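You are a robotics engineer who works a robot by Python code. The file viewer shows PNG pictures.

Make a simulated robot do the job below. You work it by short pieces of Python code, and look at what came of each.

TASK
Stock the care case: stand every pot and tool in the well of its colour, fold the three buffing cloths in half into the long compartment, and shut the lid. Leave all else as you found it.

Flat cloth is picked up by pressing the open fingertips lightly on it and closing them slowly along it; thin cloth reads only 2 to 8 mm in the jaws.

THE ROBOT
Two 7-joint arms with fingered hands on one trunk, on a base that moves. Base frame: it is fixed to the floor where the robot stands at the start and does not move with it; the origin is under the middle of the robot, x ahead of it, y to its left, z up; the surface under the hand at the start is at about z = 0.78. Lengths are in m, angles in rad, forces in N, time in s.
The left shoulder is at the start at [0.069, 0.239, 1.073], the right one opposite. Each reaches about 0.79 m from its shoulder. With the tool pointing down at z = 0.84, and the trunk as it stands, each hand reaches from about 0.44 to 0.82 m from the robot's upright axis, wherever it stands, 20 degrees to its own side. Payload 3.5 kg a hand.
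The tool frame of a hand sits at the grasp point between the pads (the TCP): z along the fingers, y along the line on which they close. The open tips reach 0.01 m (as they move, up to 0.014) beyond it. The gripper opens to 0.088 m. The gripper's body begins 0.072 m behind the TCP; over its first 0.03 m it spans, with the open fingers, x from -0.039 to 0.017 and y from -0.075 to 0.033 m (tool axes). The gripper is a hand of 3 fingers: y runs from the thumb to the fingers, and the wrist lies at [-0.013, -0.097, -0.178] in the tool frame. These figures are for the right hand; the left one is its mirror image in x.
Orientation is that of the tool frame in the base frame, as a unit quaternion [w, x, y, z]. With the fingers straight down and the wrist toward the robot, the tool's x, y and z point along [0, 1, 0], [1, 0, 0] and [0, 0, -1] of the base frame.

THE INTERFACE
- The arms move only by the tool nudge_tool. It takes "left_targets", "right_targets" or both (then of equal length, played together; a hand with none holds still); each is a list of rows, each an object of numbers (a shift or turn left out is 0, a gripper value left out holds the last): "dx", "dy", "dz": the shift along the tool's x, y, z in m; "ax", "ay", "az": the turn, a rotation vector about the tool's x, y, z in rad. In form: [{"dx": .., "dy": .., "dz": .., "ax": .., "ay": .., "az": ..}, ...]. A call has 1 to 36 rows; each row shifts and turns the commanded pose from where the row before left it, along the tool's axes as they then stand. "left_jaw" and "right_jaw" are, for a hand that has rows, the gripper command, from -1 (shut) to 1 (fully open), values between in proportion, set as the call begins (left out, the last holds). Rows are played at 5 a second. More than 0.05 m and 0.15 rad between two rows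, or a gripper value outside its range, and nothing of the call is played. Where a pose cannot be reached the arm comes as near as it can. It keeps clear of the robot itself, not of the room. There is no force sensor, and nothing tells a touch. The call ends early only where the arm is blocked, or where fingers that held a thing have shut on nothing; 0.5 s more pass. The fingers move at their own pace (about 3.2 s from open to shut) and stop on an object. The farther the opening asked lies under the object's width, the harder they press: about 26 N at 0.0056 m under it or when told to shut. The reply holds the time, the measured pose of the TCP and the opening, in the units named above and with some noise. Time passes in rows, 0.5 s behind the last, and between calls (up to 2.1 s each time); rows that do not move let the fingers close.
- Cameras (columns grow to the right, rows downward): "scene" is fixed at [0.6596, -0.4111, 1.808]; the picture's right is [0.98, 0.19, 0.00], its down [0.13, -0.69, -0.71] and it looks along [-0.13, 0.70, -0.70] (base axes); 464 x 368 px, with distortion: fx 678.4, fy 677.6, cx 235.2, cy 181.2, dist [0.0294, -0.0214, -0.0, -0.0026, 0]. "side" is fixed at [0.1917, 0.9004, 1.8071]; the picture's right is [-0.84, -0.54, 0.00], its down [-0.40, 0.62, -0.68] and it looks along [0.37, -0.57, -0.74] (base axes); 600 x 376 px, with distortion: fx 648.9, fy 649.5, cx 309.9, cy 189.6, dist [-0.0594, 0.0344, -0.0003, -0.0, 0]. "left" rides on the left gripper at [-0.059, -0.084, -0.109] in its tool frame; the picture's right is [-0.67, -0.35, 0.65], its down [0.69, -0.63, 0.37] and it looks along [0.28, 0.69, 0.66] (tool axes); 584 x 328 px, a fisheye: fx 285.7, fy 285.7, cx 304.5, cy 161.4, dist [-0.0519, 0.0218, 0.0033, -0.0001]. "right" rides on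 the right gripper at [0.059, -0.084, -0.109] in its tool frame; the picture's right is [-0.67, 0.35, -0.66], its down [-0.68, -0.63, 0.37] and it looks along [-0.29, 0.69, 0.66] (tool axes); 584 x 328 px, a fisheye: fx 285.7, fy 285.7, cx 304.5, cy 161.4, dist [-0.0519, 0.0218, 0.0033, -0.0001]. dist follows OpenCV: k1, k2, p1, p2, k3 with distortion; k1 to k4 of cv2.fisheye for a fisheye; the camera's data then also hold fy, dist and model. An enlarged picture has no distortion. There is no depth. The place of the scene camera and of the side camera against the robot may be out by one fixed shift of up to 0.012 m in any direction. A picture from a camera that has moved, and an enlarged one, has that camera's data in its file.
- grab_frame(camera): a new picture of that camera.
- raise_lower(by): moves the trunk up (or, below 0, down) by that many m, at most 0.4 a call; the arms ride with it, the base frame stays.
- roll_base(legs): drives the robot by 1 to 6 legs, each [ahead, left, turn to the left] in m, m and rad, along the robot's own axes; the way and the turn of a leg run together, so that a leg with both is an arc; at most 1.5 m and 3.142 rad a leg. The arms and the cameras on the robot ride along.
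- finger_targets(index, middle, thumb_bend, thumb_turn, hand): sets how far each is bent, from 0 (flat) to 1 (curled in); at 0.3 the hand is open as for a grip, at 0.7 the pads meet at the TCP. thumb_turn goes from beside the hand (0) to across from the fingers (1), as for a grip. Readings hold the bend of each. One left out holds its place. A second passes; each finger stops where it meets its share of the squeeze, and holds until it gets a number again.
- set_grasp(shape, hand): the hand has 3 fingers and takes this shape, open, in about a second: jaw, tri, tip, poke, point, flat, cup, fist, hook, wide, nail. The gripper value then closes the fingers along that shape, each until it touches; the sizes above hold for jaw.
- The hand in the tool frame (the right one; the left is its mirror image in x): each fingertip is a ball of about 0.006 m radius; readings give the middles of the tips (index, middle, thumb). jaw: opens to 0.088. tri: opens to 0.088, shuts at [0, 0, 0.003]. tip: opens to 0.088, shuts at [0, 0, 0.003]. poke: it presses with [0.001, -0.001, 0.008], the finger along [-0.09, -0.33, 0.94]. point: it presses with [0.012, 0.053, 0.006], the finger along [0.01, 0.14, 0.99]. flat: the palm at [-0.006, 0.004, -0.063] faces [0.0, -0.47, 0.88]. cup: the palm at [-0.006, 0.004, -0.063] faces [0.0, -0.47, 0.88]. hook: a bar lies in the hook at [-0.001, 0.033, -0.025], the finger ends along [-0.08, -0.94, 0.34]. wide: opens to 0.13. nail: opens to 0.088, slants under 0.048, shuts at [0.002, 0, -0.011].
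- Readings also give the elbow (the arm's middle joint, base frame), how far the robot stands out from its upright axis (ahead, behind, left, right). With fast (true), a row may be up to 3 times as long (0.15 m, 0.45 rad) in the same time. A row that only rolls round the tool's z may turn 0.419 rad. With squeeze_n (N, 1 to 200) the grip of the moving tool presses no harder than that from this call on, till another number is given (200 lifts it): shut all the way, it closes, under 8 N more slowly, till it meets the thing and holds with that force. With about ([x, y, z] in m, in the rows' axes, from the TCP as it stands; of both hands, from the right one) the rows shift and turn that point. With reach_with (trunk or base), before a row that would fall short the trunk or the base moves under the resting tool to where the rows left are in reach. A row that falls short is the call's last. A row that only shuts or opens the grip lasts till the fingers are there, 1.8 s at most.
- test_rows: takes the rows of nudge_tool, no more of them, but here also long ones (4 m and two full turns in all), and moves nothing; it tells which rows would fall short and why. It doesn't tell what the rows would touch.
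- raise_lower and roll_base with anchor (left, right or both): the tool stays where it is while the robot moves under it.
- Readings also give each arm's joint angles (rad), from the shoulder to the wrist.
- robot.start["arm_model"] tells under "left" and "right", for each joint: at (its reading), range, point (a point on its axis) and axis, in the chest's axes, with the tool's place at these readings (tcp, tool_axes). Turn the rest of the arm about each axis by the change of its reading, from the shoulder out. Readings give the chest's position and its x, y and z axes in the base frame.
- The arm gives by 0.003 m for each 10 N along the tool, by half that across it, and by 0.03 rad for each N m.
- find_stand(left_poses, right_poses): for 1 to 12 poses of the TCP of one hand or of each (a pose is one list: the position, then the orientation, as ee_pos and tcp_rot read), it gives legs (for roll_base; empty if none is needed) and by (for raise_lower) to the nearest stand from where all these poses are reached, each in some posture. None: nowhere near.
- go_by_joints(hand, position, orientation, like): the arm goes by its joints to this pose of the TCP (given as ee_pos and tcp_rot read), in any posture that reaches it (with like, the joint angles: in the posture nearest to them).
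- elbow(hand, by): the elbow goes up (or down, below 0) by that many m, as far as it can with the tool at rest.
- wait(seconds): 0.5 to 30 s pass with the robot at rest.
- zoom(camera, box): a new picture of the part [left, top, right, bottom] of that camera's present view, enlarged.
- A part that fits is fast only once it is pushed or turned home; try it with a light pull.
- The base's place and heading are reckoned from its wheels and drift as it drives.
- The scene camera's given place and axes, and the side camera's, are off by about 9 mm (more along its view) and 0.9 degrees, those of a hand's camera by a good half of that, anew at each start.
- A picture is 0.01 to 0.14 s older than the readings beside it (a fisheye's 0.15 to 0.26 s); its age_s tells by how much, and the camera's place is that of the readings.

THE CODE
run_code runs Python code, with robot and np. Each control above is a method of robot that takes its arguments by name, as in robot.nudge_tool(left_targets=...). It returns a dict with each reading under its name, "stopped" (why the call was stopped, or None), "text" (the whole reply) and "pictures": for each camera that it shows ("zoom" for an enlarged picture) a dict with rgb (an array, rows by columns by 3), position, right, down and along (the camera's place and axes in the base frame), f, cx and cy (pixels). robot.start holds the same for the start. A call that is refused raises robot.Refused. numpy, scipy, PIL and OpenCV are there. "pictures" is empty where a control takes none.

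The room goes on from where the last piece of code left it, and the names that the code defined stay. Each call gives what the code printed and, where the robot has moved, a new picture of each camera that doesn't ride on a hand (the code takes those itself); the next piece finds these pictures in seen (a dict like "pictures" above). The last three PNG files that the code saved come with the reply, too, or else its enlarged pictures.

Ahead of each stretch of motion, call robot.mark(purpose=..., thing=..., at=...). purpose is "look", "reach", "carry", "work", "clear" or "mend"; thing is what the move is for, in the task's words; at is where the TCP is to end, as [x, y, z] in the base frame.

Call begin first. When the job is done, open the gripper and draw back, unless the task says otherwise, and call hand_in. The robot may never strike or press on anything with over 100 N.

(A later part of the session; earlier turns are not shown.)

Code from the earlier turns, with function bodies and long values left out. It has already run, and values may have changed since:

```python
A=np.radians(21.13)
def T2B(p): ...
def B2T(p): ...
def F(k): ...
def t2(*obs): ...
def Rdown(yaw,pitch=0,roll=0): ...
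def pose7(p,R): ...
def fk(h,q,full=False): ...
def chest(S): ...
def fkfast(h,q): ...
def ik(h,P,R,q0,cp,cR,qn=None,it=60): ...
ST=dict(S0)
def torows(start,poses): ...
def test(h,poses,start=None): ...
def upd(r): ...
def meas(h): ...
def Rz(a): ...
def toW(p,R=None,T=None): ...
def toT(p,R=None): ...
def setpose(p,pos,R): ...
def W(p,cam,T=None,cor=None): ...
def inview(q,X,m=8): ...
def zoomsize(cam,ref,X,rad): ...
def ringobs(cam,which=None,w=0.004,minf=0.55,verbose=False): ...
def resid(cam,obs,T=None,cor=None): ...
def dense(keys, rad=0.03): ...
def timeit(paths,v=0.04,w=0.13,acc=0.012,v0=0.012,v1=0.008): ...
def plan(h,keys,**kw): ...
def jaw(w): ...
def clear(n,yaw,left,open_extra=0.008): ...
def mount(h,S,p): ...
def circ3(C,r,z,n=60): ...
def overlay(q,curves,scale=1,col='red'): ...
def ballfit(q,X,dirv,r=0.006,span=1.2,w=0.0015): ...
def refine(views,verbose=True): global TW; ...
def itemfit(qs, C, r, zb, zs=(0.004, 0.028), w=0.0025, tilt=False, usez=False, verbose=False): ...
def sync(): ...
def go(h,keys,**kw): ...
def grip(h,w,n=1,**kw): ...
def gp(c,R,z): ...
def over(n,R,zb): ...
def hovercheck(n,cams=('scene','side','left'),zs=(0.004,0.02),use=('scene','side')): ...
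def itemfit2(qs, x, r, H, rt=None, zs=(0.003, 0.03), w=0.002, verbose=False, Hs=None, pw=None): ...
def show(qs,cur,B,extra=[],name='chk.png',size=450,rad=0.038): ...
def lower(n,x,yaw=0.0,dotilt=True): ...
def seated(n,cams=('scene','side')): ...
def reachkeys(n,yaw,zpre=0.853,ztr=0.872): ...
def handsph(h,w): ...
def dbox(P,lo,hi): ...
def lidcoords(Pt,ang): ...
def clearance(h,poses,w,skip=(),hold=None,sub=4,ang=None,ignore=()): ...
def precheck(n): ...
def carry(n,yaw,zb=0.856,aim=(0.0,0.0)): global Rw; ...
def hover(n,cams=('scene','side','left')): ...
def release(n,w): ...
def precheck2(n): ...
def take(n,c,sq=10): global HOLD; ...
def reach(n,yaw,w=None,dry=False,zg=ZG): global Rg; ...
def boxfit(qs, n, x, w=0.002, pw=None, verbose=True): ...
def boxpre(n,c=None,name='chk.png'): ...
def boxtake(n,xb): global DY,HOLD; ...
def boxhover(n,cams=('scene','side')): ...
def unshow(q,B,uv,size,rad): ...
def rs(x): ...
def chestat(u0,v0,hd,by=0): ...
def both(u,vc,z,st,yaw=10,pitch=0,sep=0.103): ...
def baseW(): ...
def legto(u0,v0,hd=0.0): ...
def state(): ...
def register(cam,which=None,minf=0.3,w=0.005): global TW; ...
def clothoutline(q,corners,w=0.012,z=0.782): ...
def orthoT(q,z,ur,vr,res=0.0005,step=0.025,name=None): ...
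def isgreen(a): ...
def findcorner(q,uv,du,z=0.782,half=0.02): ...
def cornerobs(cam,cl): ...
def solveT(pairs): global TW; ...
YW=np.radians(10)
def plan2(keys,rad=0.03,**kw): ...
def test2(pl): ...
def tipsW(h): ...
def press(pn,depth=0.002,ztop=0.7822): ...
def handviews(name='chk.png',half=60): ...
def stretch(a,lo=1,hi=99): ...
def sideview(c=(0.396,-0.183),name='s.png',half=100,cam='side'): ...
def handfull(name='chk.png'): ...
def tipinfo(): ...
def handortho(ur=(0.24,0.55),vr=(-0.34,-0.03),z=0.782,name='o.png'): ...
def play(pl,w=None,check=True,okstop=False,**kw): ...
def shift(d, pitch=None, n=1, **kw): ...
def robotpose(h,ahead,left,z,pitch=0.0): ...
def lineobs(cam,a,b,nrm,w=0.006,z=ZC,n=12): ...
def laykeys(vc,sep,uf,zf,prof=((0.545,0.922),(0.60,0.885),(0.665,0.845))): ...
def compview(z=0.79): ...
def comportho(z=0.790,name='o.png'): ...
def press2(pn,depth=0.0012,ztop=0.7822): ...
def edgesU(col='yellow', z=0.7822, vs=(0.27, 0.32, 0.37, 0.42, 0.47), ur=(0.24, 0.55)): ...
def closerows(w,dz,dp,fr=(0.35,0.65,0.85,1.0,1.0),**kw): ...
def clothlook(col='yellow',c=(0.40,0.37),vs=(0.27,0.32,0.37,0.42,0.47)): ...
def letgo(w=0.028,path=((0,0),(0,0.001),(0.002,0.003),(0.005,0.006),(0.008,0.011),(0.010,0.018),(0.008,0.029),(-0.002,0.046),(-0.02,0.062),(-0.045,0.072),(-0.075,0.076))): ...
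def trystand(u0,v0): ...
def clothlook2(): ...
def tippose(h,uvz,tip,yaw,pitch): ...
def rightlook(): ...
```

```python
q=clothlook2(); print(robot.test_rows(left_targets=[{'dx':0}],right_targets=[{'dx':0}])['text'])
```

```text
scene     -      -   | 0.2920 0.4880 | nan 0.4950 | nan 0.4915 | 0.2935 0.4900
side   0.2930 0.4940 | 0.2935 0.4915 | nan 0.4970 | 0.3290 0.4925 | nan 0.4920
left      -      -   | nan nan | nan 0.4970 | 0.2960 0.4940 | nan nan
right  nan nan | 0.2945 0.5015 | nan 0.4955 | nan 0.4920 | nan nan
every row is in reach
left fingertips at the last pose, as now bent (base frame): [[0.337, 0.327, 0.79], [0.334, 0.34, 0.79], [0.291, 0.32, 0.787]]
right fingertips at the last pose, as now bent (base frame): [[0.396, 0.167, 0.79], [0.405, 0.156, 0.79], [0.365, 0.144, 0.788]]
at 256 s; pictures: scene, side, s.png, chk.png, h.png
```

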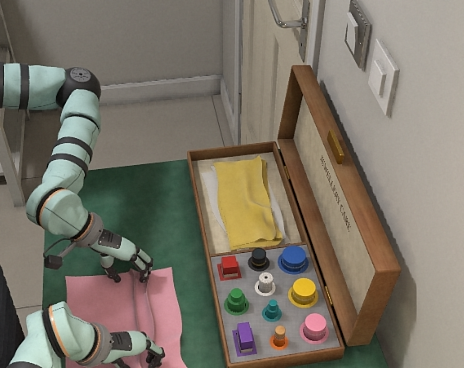

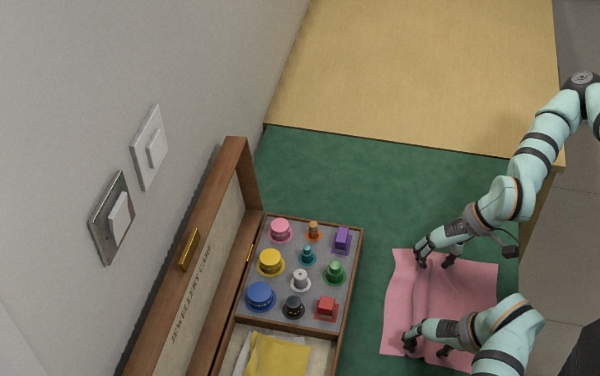

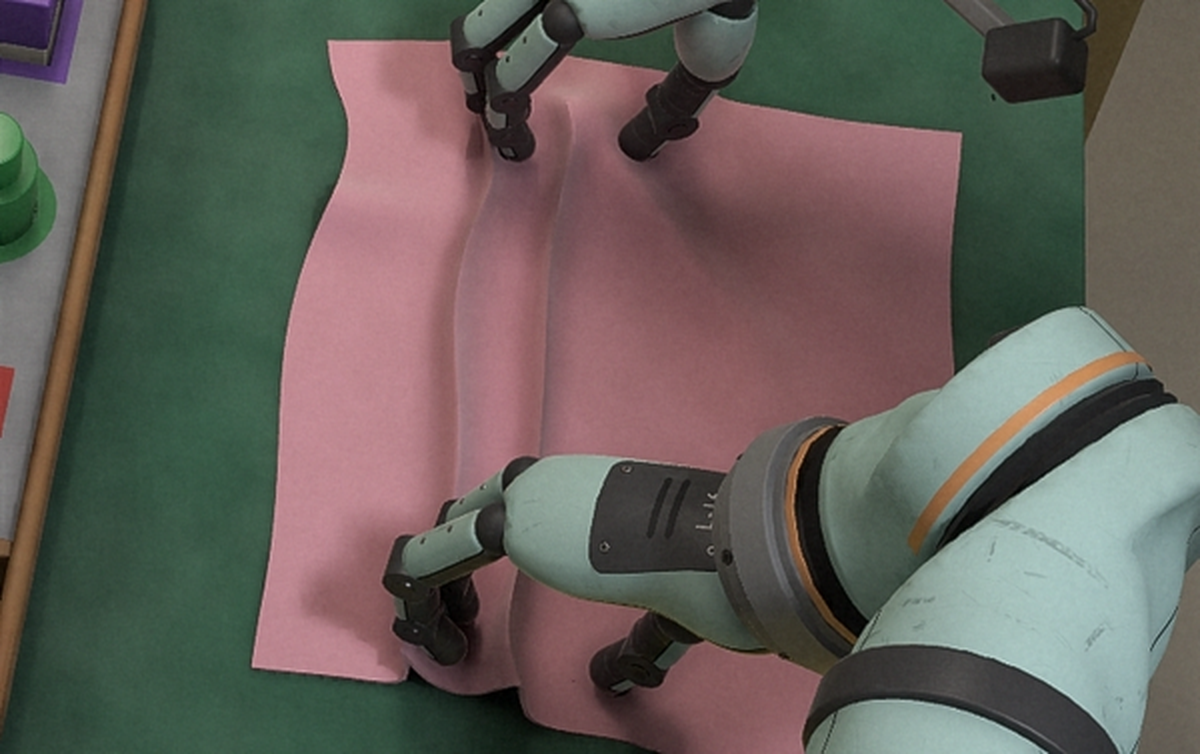

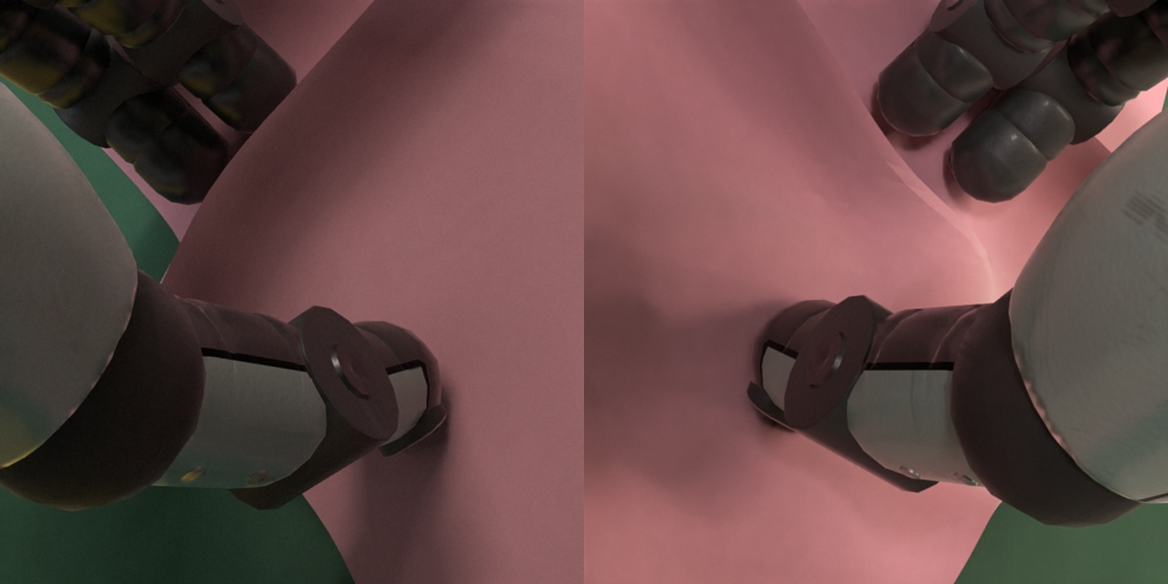

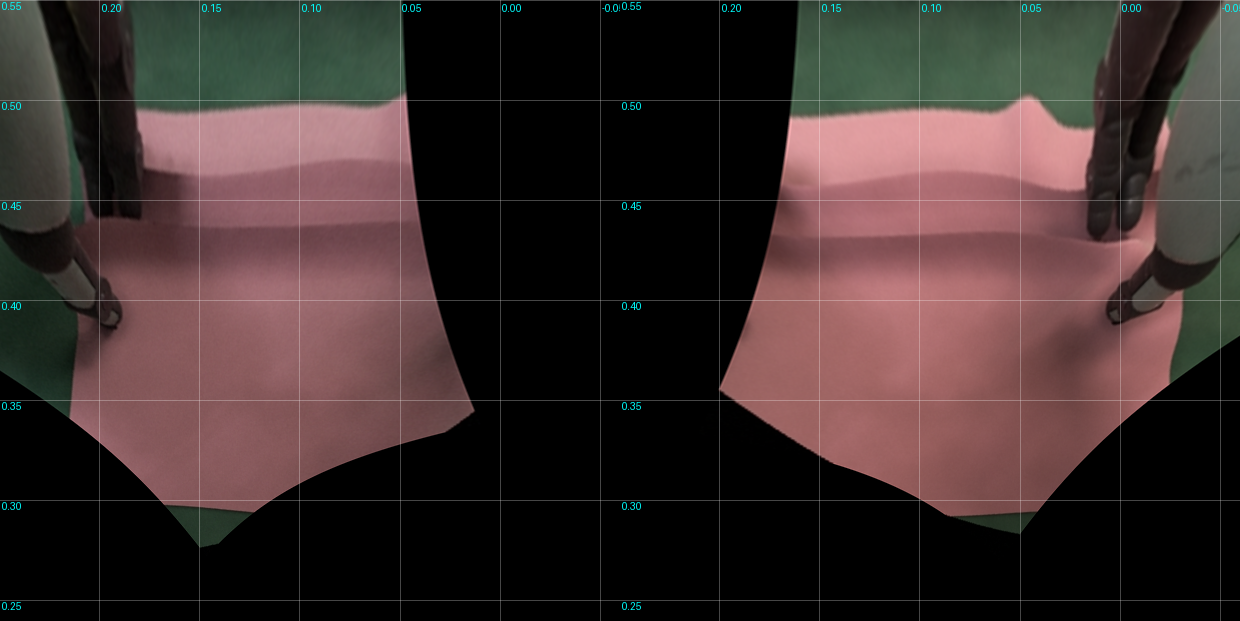

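```python
grip(['left','right'],0.002,squeeze_n=15,okstop=True); tipinfo(); print(tipsW('left'),tipsW('right'))
```

```text
left 1 rows t 258.2 tcpT [0.4054 0.1926 0.7924] err mm [ 0.7  0.3 -0.2] rot [ 0.003 -0.003  0.   ] w 0.0012 elbow [0.35 0.51 1.  ]
right 1 rows t 258.2 tcpT [0.4056 0.0028 0.7913] err mm [-0.1  0.  -0.5] rot [0. 0. 0.] w 0.0034 elbow [ 0.17 -0.28  1.02]
left 0.0012 [[-0.0048, 0.0056, 0.0031], [0.0094, 0.0071, 0.0033], [-0.0001, -0.0075, 0.0025]] bottoms [0.7836 0.7835 0.7836]
right 0.0034 [[0.0051, 0.0052, 0.0026], [-0.0098, 0.0066, 0.003], [-0.0014, -0.0022, 0.0011]] bottoms [0.7829 0.7825 0.7841]
[[0.4102 0.1869 0.7896]
 [0.4142 0.2006 0.7895]
 [0.3981 0.1938 0.7896]] [[ 0.4099  0.0087  0.7889]
 [ 0.414  -0.0057  0.7885]
 [ 0.4037  0.001   0.7901]]
at 258 s; pictures: scene, side
```

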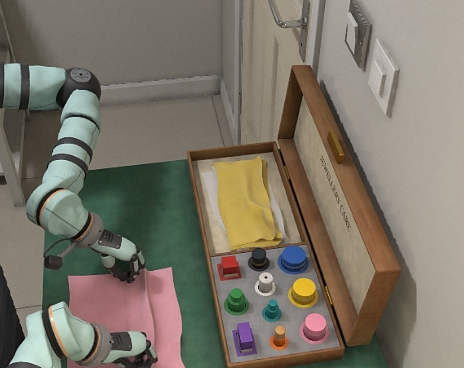

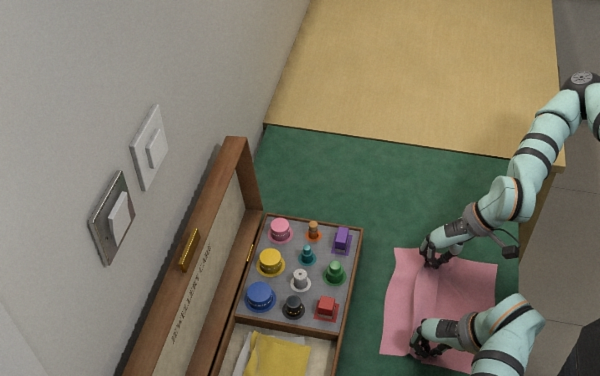

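```python
q=clothlook2(); print(robot.test_rows(left_targets=[{'dx':0}],right_targets=[{'dx':0}])['text'])
```

```text
scene     -      -   | nan 0.4885 | nan 0.4950 | nan 0.4915 | 0.2985 0.4900
side   0.2945 0.4910 | 0.2970 0.4915 | nan 0.4965 | nan 0.4925 | nan 0.4920
left      -      -   | nan nan | nan 0.4975 | 0.3000 0.4935 | nan nan
right  nan nan | 0.2965 0.4985 | nan 0.4940 | nan 0.4905 | nan nan
every row is in reach
left fingertips at the last pose, as now bent (base frame): [[0.313, 0.322, 0.789], [0.311, 0.336, 0.789], [0.299, 0.324, 0.789]]
right fingertips at the last pose, as now bent (base frame): [[0.379, 0.156, 0.789], [0.388, 0.145, 0.79], [0.375, 0.146, 0.79]]
at 258 s; pictures: scene, side, s.png, chk.png, h.png
```

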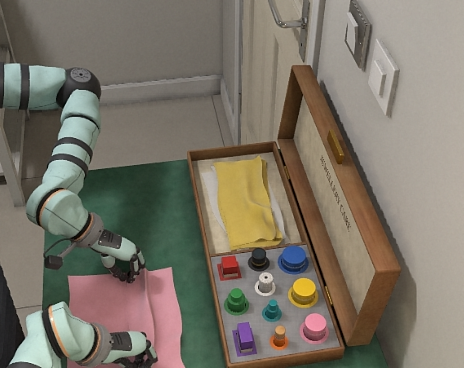

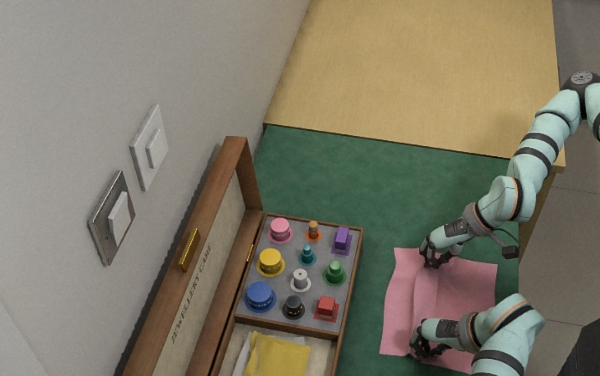

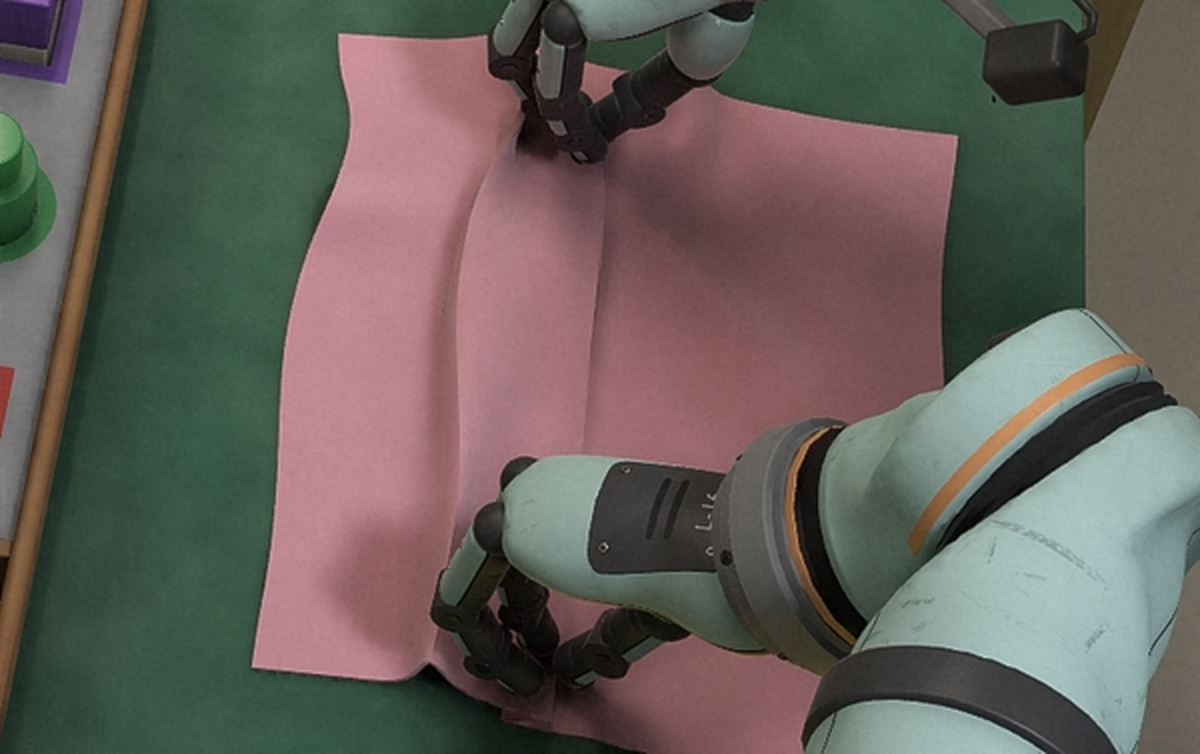

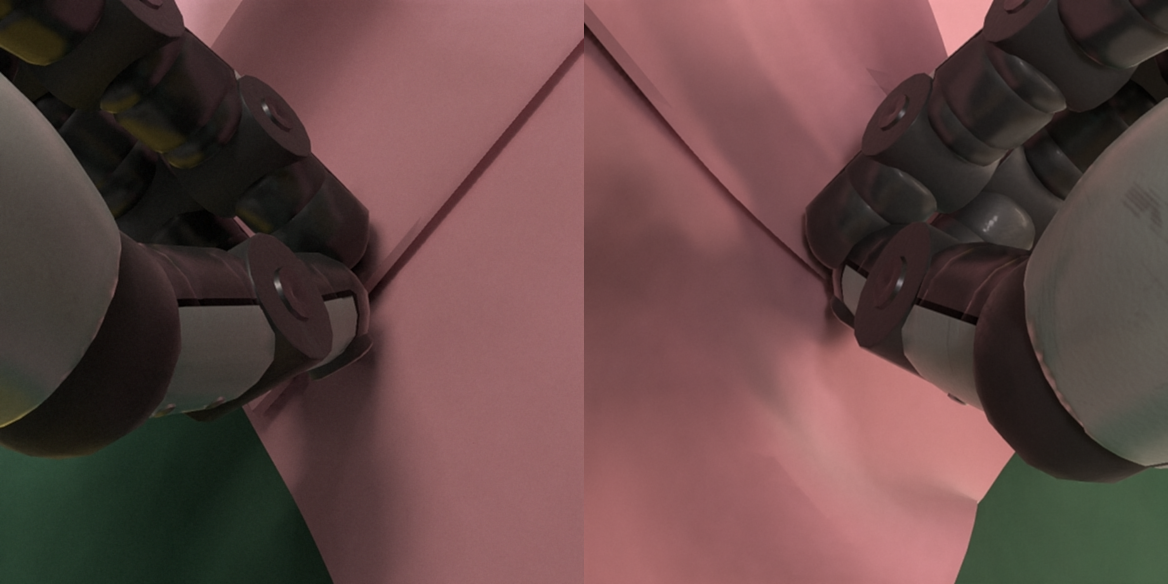

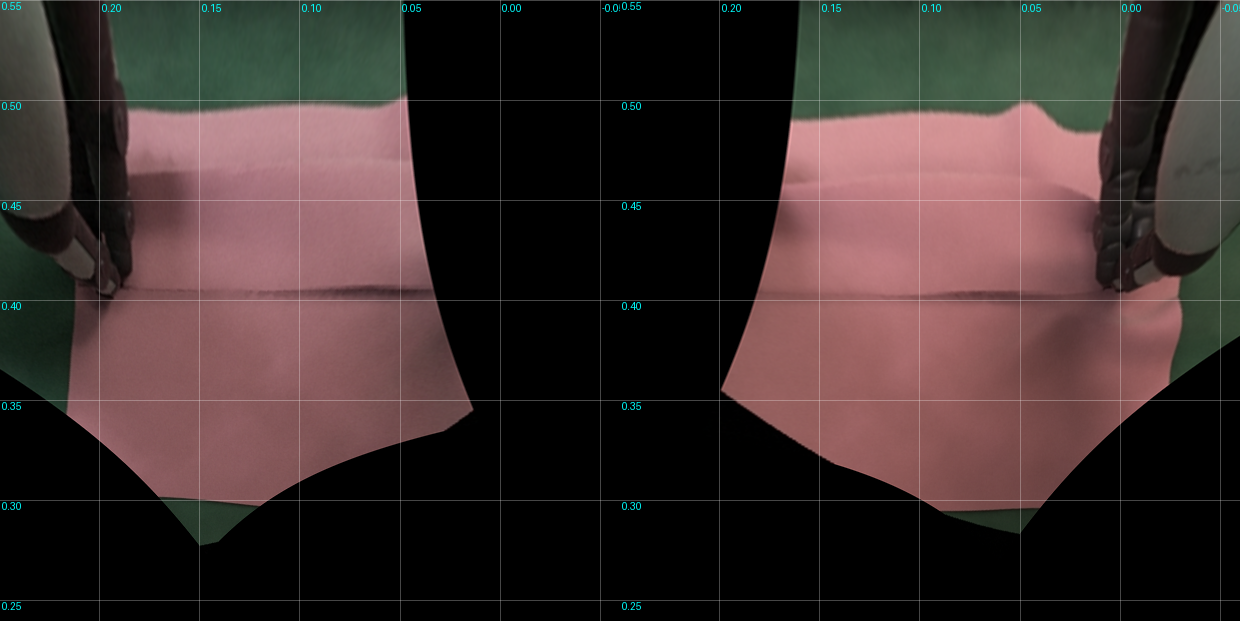

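```python
robot.mark(purpose='mend',thing='pink buffing cloth (draw its pleats out)',at=[float(x) for x in T2B([0.485,0.187,0.797])])
F2=[0,0.026,0.0033]; keys={}
for h,s,v in(('left',1,0.187),('right',-1,0.004)):
    P,R=toW(*meas(h))
    keys[h]=[(P+[0,0,0.012],R,0.006),tippose(h,[0.445,v,0.812],F2,-s*10,-0.15)+(0.012,),tippose(h,[0.472,v,0.808],F2,-s*10,-0.3)+(0.008,),tippose(h,[0.473,v,0.793],F2,-s*10,-0.3)+(0.0,)]
pl=plan2(keys,v=0.015,v0=0.005,acc=0.005,v1=0.004); print(len(pl['left']))
play(pl,w=0.04,okstop=True); tipinfo(); print(tipsW('left'),tipsW('right'))
q=clothlook2()
```

```text
7
left 7 rows t 260.0 tcpT [0.4495 0.1913 0.8025] err mm [-0.1  0.2 -1.3] rot [-0.005  0.001  0.001] w 0.0399 elbow [0.35 0.49 1.02]
right 7 rows t 260.0 tcpT [ 0.4499 -0.0001  0.8041] err mm [0.4 0.2 0.3] rot [-0.001  0.001 -0.004] w 0.0396 elbow [ 0.24 -0.25  1.03]
left 0.0399 [[-0.0051, 0.0261, 0.0028], [0.0093, 0.027, 0.0022], [-0.0004, -0.0273, 0.003]] bottoms [0.7861 0.7864 0.8018]
right 0.0396 [[0.0053, 0.0266, 0.0028], [-0.0101, 0.0262, 0.0032], [0.0, -0.0263, 0.0014]] bottoms [0.7876 0.7873 0.8046]
[[0.4723 0.1821 0.7921]
 [0.4758 0.1961 0.7924]
 [0.4228 0.1956 0.8078]] [[ 0.4732  0.0093  0.7936]
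 [ 0.4754 -0.0059  0.7933]
 [ 0.4248 -0.0044  0.8106]]
scene     -      -   | nan nan | 0.2935 0.4950 | 0.2975 0.4920 | 0.2985 nan
side   0.2950 nan | 0.2970 0.4915 | 0.2955 0.4970 | 0.2995 nan | 0.3005 0.4915
left   nan nan | nan nan | nan 0.4950 | 0.3015 0.4920 | nan nan
right  nan nan | nan 0.4920 | nan 0.4950 | nan 0.4910 | nan nan
at 260 s; pictures: scene, side, s.png, chk.png, h.png
```

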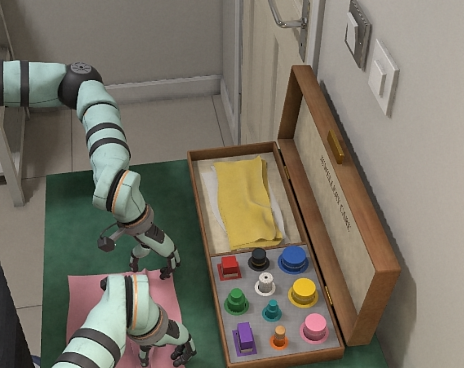

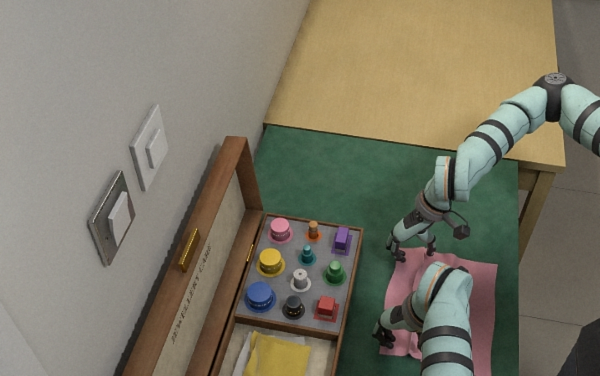

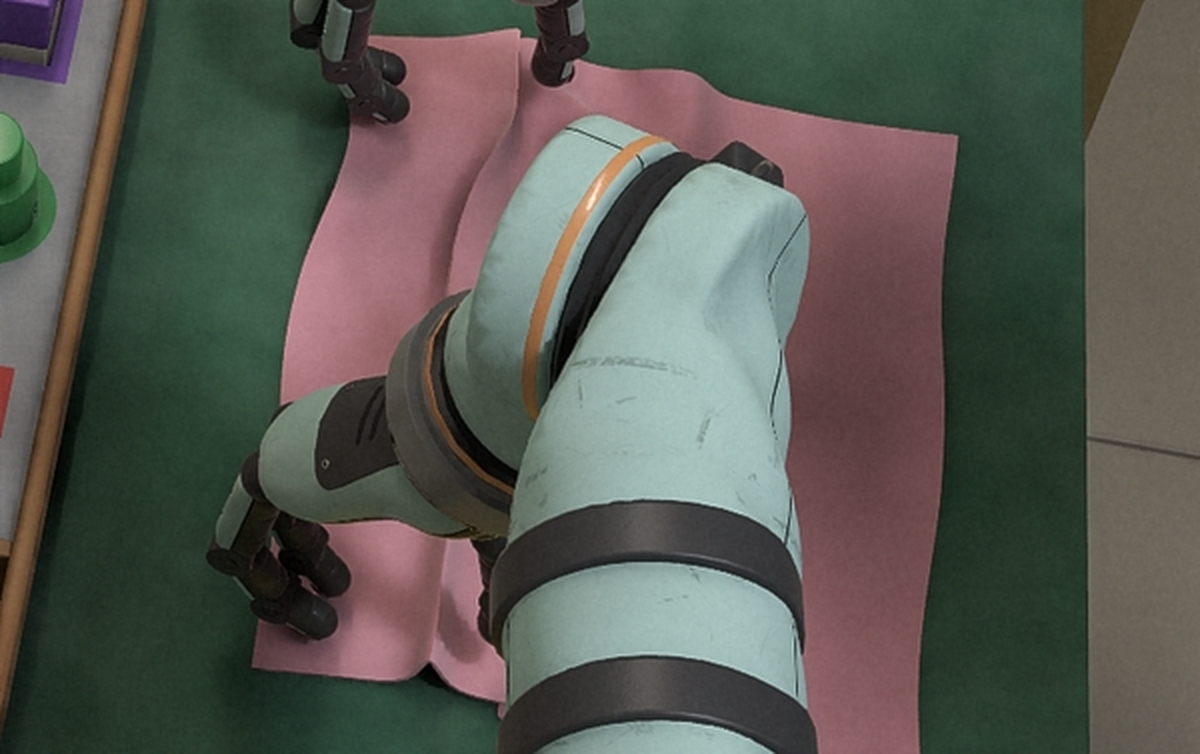

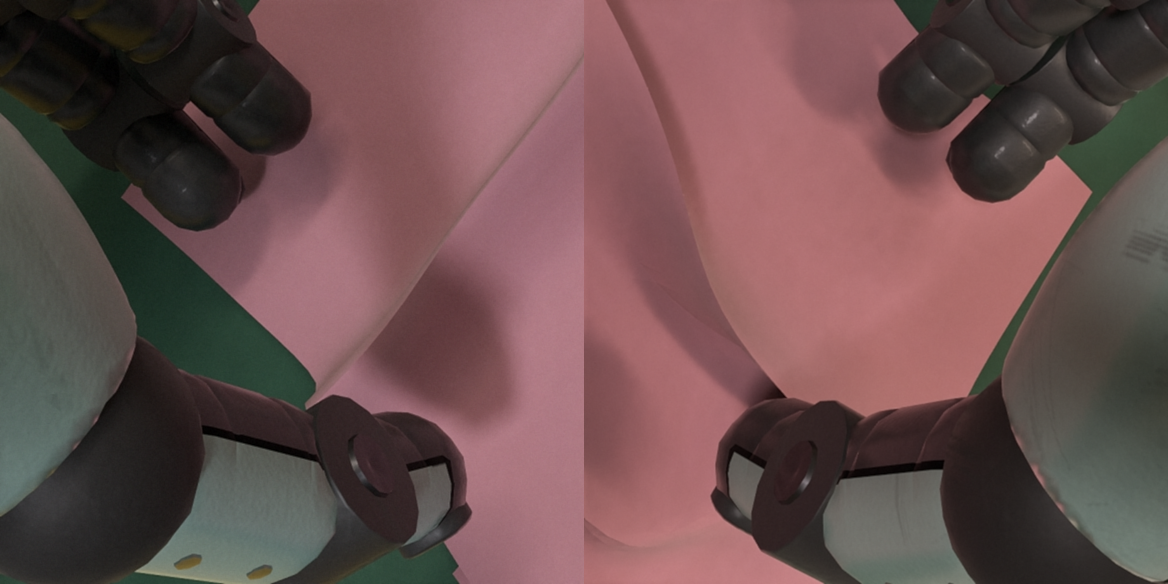

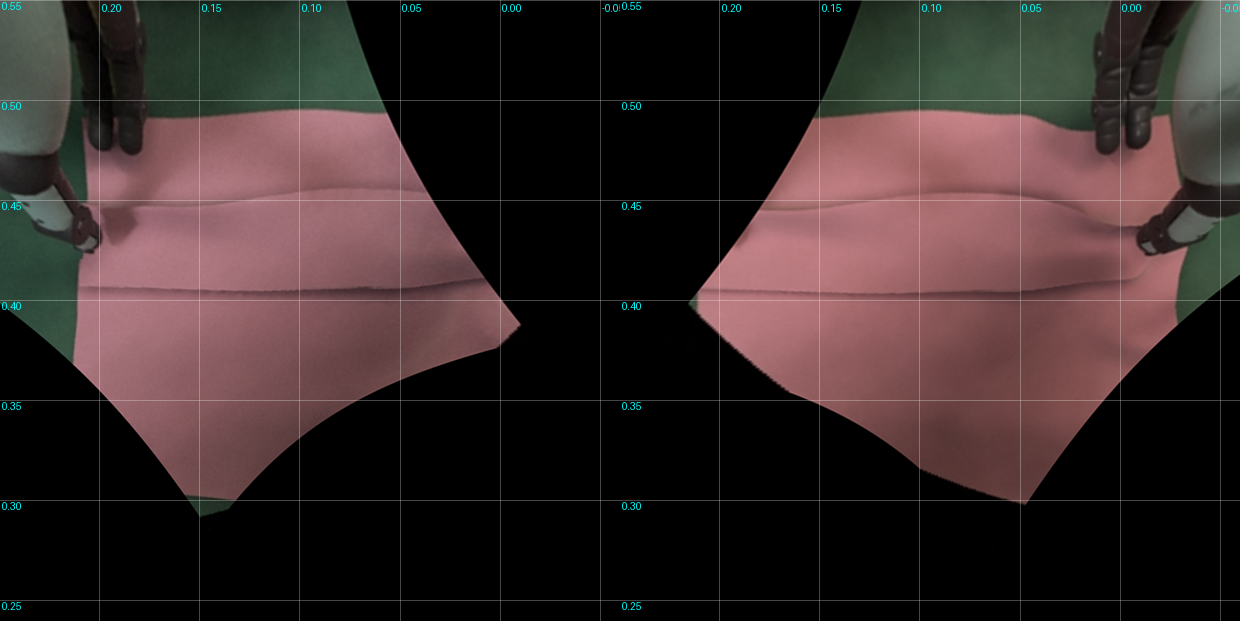

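```python
sync(); pl={}
for h,dz in(('left',-0.0060),('right',-0.0077)):
    P,R=toW(*meas(h)); d=[(-0.002,dz*0.6),(-0.002,dz),(0.0,dz),(0.005,dz),(0.011,dz),(0.017,dz),(0.023,dz),(0.028,dz),(0.031,dz)]
    pl[h]=[toT(P+T2B([a,0,b]),R) for a,b in d]; print(clearance(h,pl[h],0.04))
play(pl,okstop=True); tipinfo(); print(tipsW('left'),tipsW('right'))
def clothlook3():
    edgesU('pink',vs=(-0.006,0.044,0.094,0.144,0.194),ur=(0.24,0.558)); q=sideview((0.42,0.12),cam='scene',half=75); handfull(); handortho((0.26,0.57),(-0.06,0.25),name='h.png'); return q
q=clothlook3()
```

```text
[('table', -2), ('front', 18), ('block', 20), ('red', 41)]
[('table', -2), ('front', 18), ('block', 20), ('right', 26)]
left 9 rows t 262.3 tcpT [0.4788 0.1907 0.7984] err mm [-1.3 -1.2  1.9] rot [-0.001 -0.005 -0.001] w 0.0396 elbow [0.35 0.49 1.01]
right 9 rows t 262.3 tcpT [0.4803 0.0002 0.7982] err mm [-0.7  0.   1.8] rot [ 0.002 -0.001 -0.   ] w 0.0405 elbow [ 0.25 -0.23  1.02]
left 0.0396 [[-0.0051, 0.0261, 0.0028], [0.0093, 0.027, 0.0022], [-0.0004, -0.0273, 0.003]] bottoms [0.7821 0.7823 0.7976]
right 0.0405 [[0.0053, 0.0266, 0.0028], [-0.0089, 0.0262, 0.0029], [0.0, -0.0263, 0.0014]] bottoms [0.7817 0.7817 0.7986]
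[[0.5017 0.1814 0.7881]
 [0.5052 0.1954 0.7883]
 [0.4522 0.195  0.8036]] [[ 0.5036  0.0096  0.7877]
 [ 0.5056 -0.0044  0.7877]
 [ 0.4551 -0.0041  0.8046]]
scene  nan 0.5165 | 0.2950 nan | 0.2935 0.5185 | 0.2970 0.5180 | 0.2985 0.5215
side   0.2945 nan | 0.2975 0.5150 | 0.2955 0.5205 | 0.2995 nan | 0.3005 0.5160
left      -      -   | nan nan | nan 0.5200 | 0.3240 0.5190 | nan nan
right  nan nan | nan 0.5170 | nan 0.5190 | nan 0.5175 | nan nan
at 262 s; pictures: scene, side, s.png, chk.png, h.png
```

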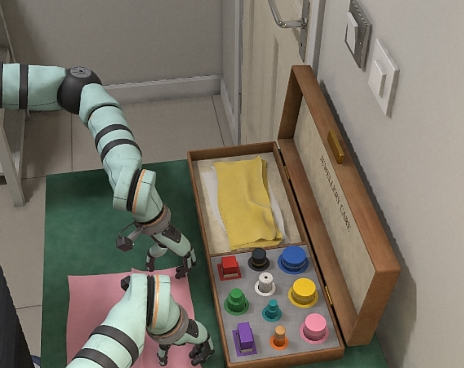

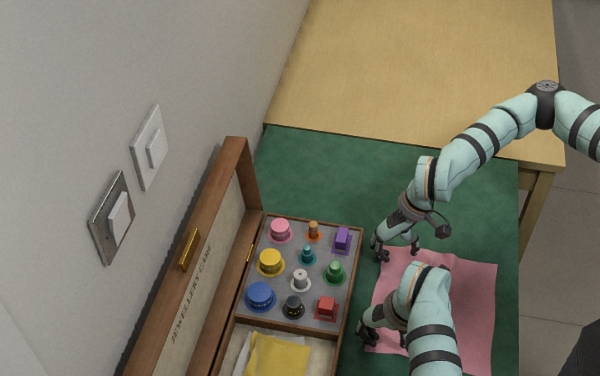

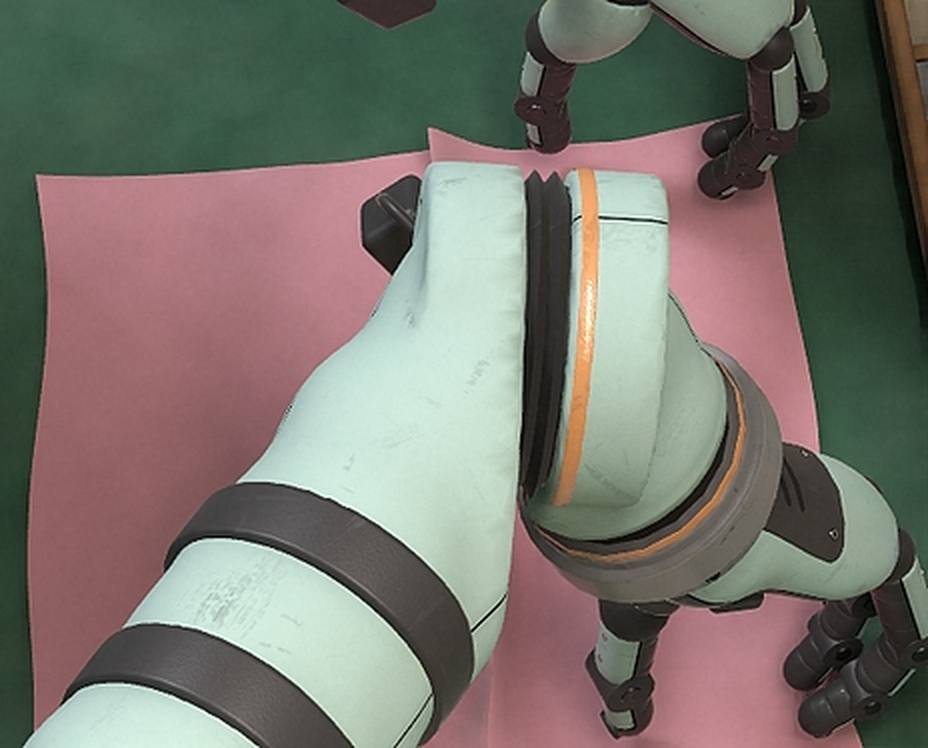

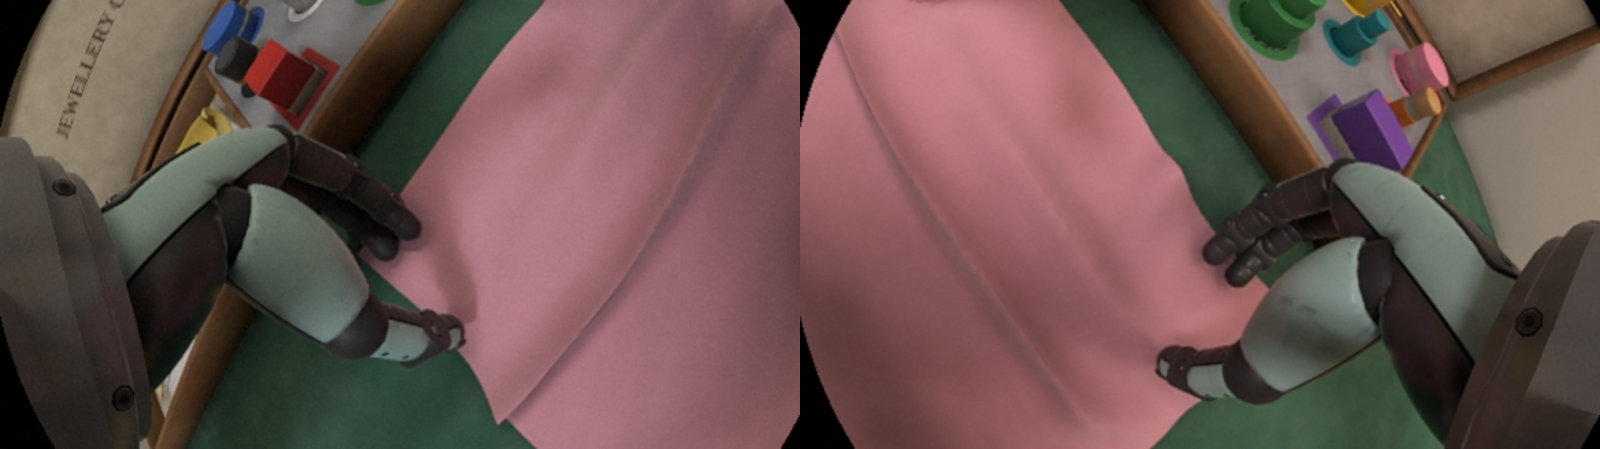

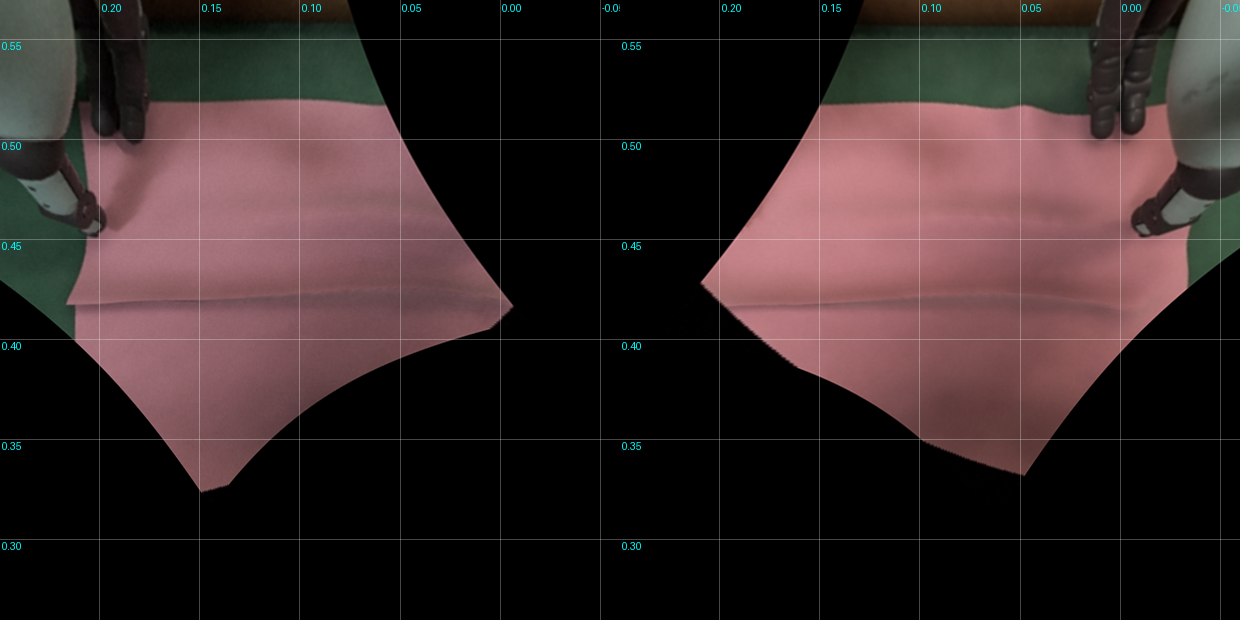

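```python
sync(); pl={}
for h in('left','right'):
    P,R=toW(*meas(h)); pl[h]=[toT(P+T2B([a,0,b]),R) for a,b in((0.003,0),(0.005,0),(0.005,0.004))]
play(pl,okstop=True)
robot.mark(purpose='reach',thing='pink buffing cloth (pinch its midline)',at=[float(x) for x in T2B([0.417,0.19,0.791])])
keys={}
for h,s,v,u in(('left',1,0.189,0.418),('right',-1,0.0,0.416)):
    P,R=toW(*meas(h))
    keys[h]=[(P+T2B([-0.004,0,0.012]),R,0.008),(T2B([u+0.004,v,0.822]),Rdown(A-s*YW,0.03),0.012),(T2B([u,v,0.800]),Rdown(A-s*YW,0.04),0.0)]
pl=plan2(keys,v=0.018,v0=0.008,acc=0.005,v1=0.004); print(len(pl['left']))
play(pl,w=0.030,okstop=True,squeeze_n=25); tipinfo(); print(tipsW('left'),tipsW('right'))
q=clothlook2()
```

```text
left 3 rows t 263.4 tcpT [0.486  0.1908 0.801 ] err mm [ 2.   0.8 -1.4] rot [-0.     0.003  0.001] w 0.0439 elbow [0.36 0.48 1.02]
right 3 rows t 263.4 tcpT [ 0.4867 -0.0002  0.8004] err mm [ 1.5  0.1 -1.8] rot [-0.003  0.002  0.   ] w 0.0429 elbow [ 0.25 -0.23  1.02]
8
left 8 rows t 265.5 tcpT [0.4174 0.1895 0.7999] err mm [-0.7  0.2 -0.1] rot [ 0.     0.002 -0.001] w 0.0303 elbow [0.35 0.5  1.01]
right 8 rows t 265.5 tcpT [0.4156 0.0007 0.8002] err mm [-0.7  0.5  0.2] rot [ 0.005 -0.006  0.002] w 0.0291 elbow [ 0.18 -0.28  1.02]
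left 0.0303 [[-0.0053, 0.0208, 0.0036], [0.0099, 0.0214, 0.0022], [0.0004, -0.0219, 0.0016]] bottoms [0.7911 0.7925 0.7915]
right 0.0291 [[0.005, 0.0207, 0.0045], [-0.009, 0.0213, 0.003], [0.0009, -0.0207, 0.004]] bottoms [0.7907 0.7922 0.7892]
[[0.4371 0.1806 0.7971]
 [0.4403 0.1955 0.7985]
 [0.396  0.1937 0.7975]] [[ 0.4353  0.0093  0.7967]
 [ 0.4382 -0.0044  0.7982]
 [ 0.3952 -0.002   0.7952]]
scene  nan 0.5240 | nan 0.5220 | nan 0.5300 | nan 0.5290 | 0.2985 0.5290
side   0.2945 0.5260 | nan 0.5250 | nan 0.5320 | nan 0.5305 | nan 0.5310
left      -      -   | nan 0.5390 | nan 0.5300 | nan 0.5295 | nan nan
right  nan nan | nan 0.5370 | nan 0.5290 | nan 0.5285 | 0.3455 nan
at 265 s; pictures: scene, side, s.png, chk.png, h.png
```

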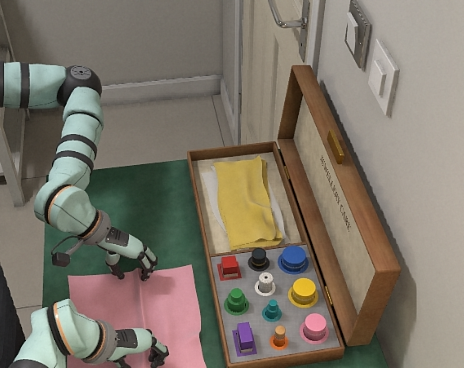

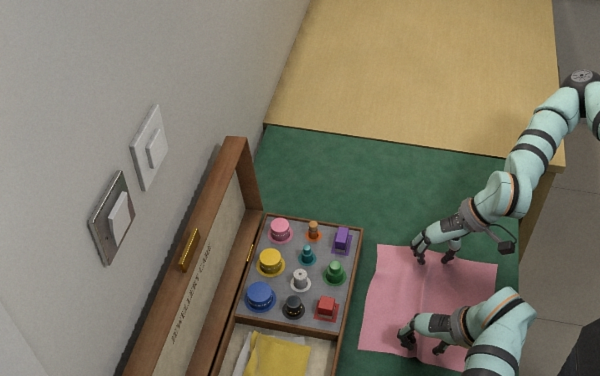

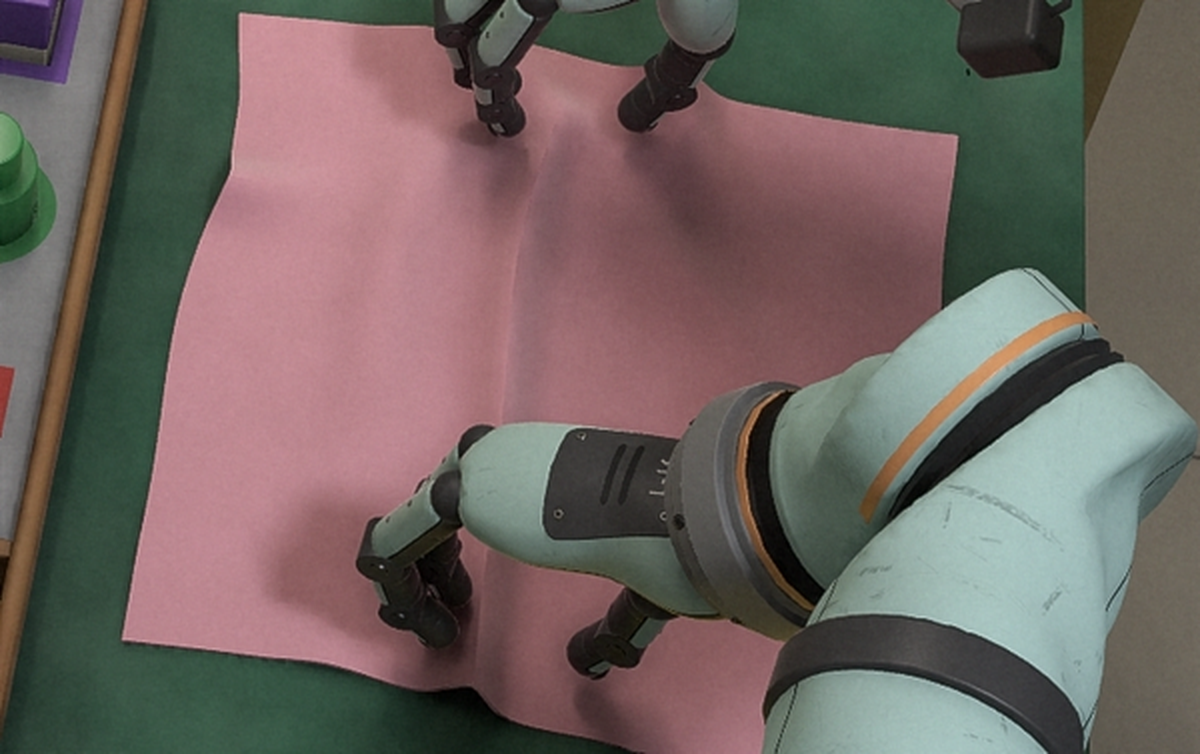

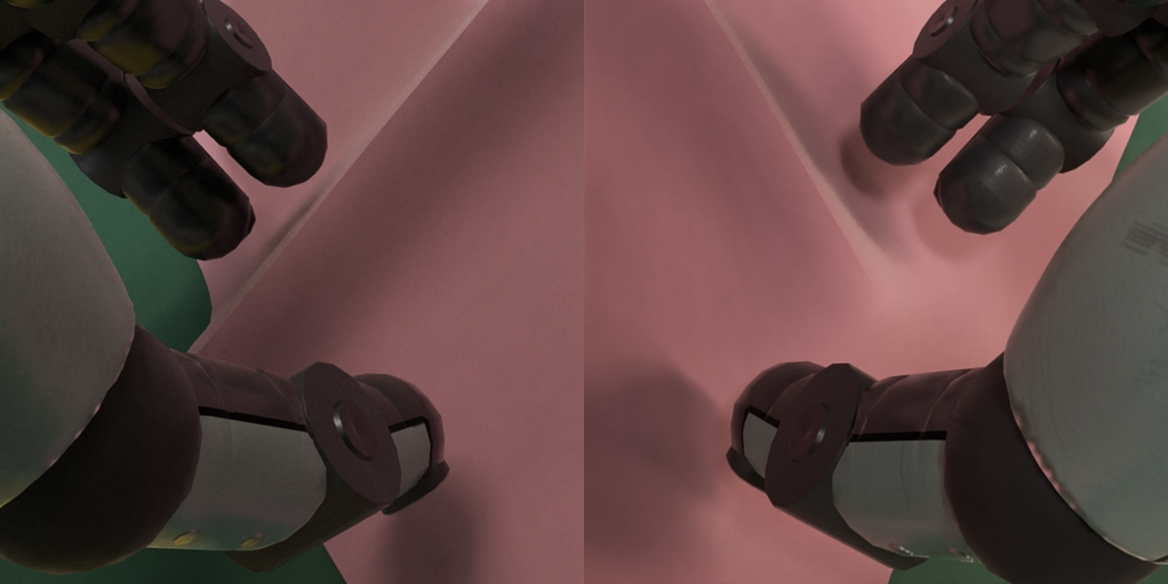

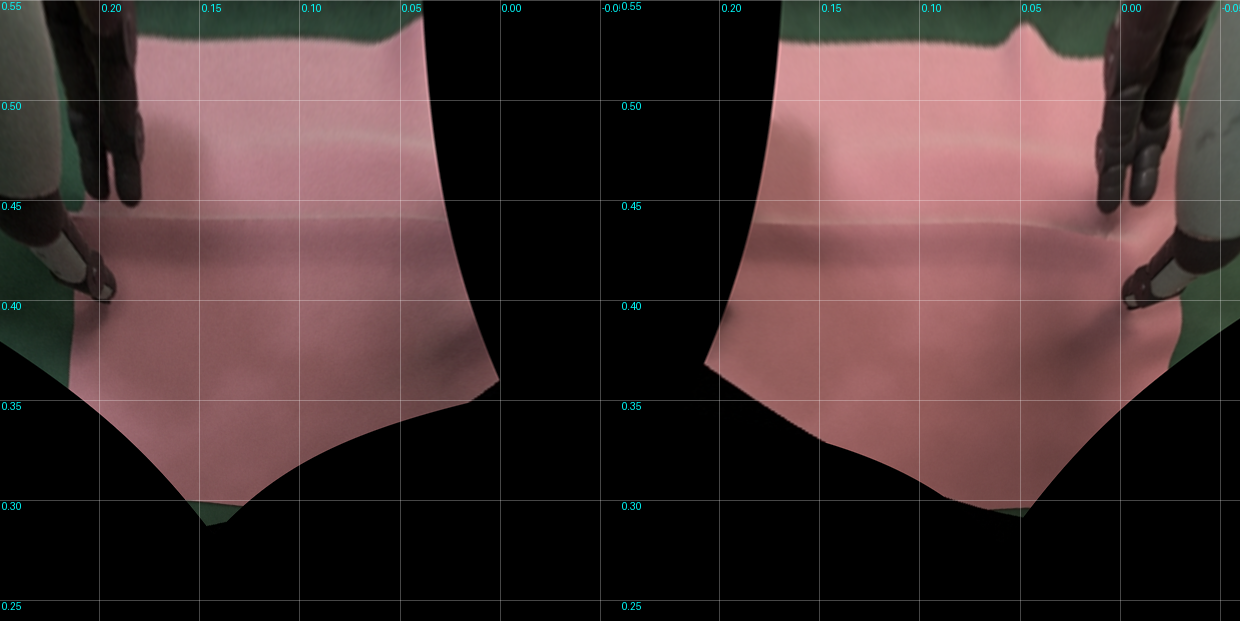

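```python
shift({'left':[0.001,-0.001,-0.0100],'right':[-0.002,0.008,-0.0094]},{'right':-0.025},n=3,okstop=True); tipinfo()
r=upd(robot.finger_targets(thumb_bend=0.68,hand='left'))
r=upd(robot.finger_targets(thumb_bend=0.68,hand='right')); tipinfo(); print(tipsW('left'),tipsW('right'))
```

```text
left 3 rows t 266.5 tcpT [0.4186 0.188  0.7916] err mm [ 0.4 -0.3  1.7] rot [-0.002  0.001 -0.   ] w 0.0307 elbow [0.35 0.5  1.  ]
right 3 rows t 266.5 tcpT [0.4131 0.0081 0.791 ] err mm [-0.2 -0.7  0.2] rot [0.003 0.001 0.   ] w 0.029 elbow [ 0.18 -0.27  1.01]
left 0.0307 [[-0.0053, 0.0208, 0.0036], [0.0099, 0.0214, 0.0022], [0.001, -0.0225, 0.0019]] bottoms [0.7828 0.7842 0.7829]
right 0.029 [[0.005, 0.0207, 0.0045], [-0.009, 0.0213, 0.003], [0.0009, -0.0207, 0.004]] bottoms [0.781  0.7825 0.7805]
left 0.0217 [[-0.0053, 0.0208, 0.0036], [0.0099, 0.0214, 0.0022], [-0.0003, -0.0165, 0.0039]] bottoms [0.7839 0.7853 0.7822]
right 0.0169 [[0.005, 0.0207, 0.0045], [-0.009, 0.0213, 0.003], [0.0004, -0.0112, 0.0033]] bottoms [0.7812 0.7827 0.7817]
[[0.437  0.1791 0.7899]
 [0.4402 0.1939 0.7913]
 [0.4012 0.1906 0.7882]] [[0.4324 0.0167 0.7872]
 [0.4354 0.003  0.7887]
 [0.4018 0.0065 0.7877]]
at 268 s; pictures: scene, side
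```

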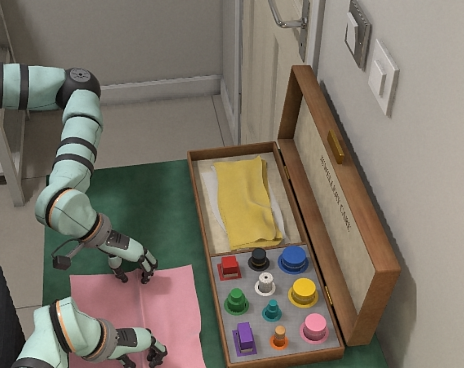

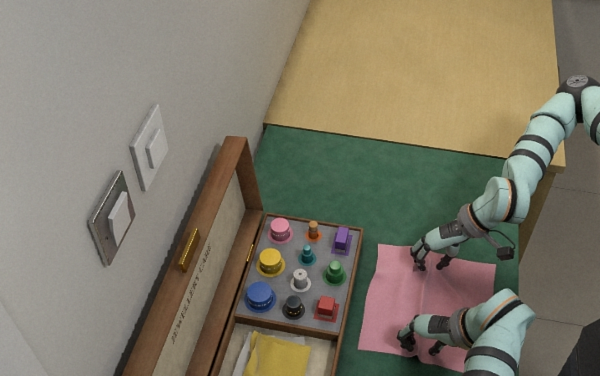

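```python
q=clothlook2(); print(robot.test_rows(left_targets=[{'dx':0}],right_targets=[{'dx':0}])['text']); print(ST['left_bend'],ST['right_bend'])
```

```text
scene  nan 0.5235 | 0.2980 0.5220 | nan 0.5300 | nan 0.5285 | 0.3015 0.5290
side   0.2975 0.5245 | nan 0.5250 | nan 0.5320 | nan 0.5300 | nan 0.5305
left      -      -   | nan nan | nan 0.5305 | 0.3015 0.5295 | nan nan
right  nan nan | nan 0.5385 | nan 0.5285 | nan 0.5275 | 0.3480 nan
every row is in reach
left fingertips at the last pose, as now bent (base frame): [[0.341, 0.325, 0.788], [0.339, 0.339, 0.788], [0.304, 0.323, 0.785]]
right fingertips at the last pose, as now bent (base frame): [[0.397, 0.172, 0.787], [0.404, 0.16, 0.788], [0.372, 0.152, 0.788]]
[0.57, 0.56, 0.65, 1.0] [0.56, 0.56, 0.67, 1.0]
at 268 s; pictures: scene, side, s.png, chk.png, h.png
```

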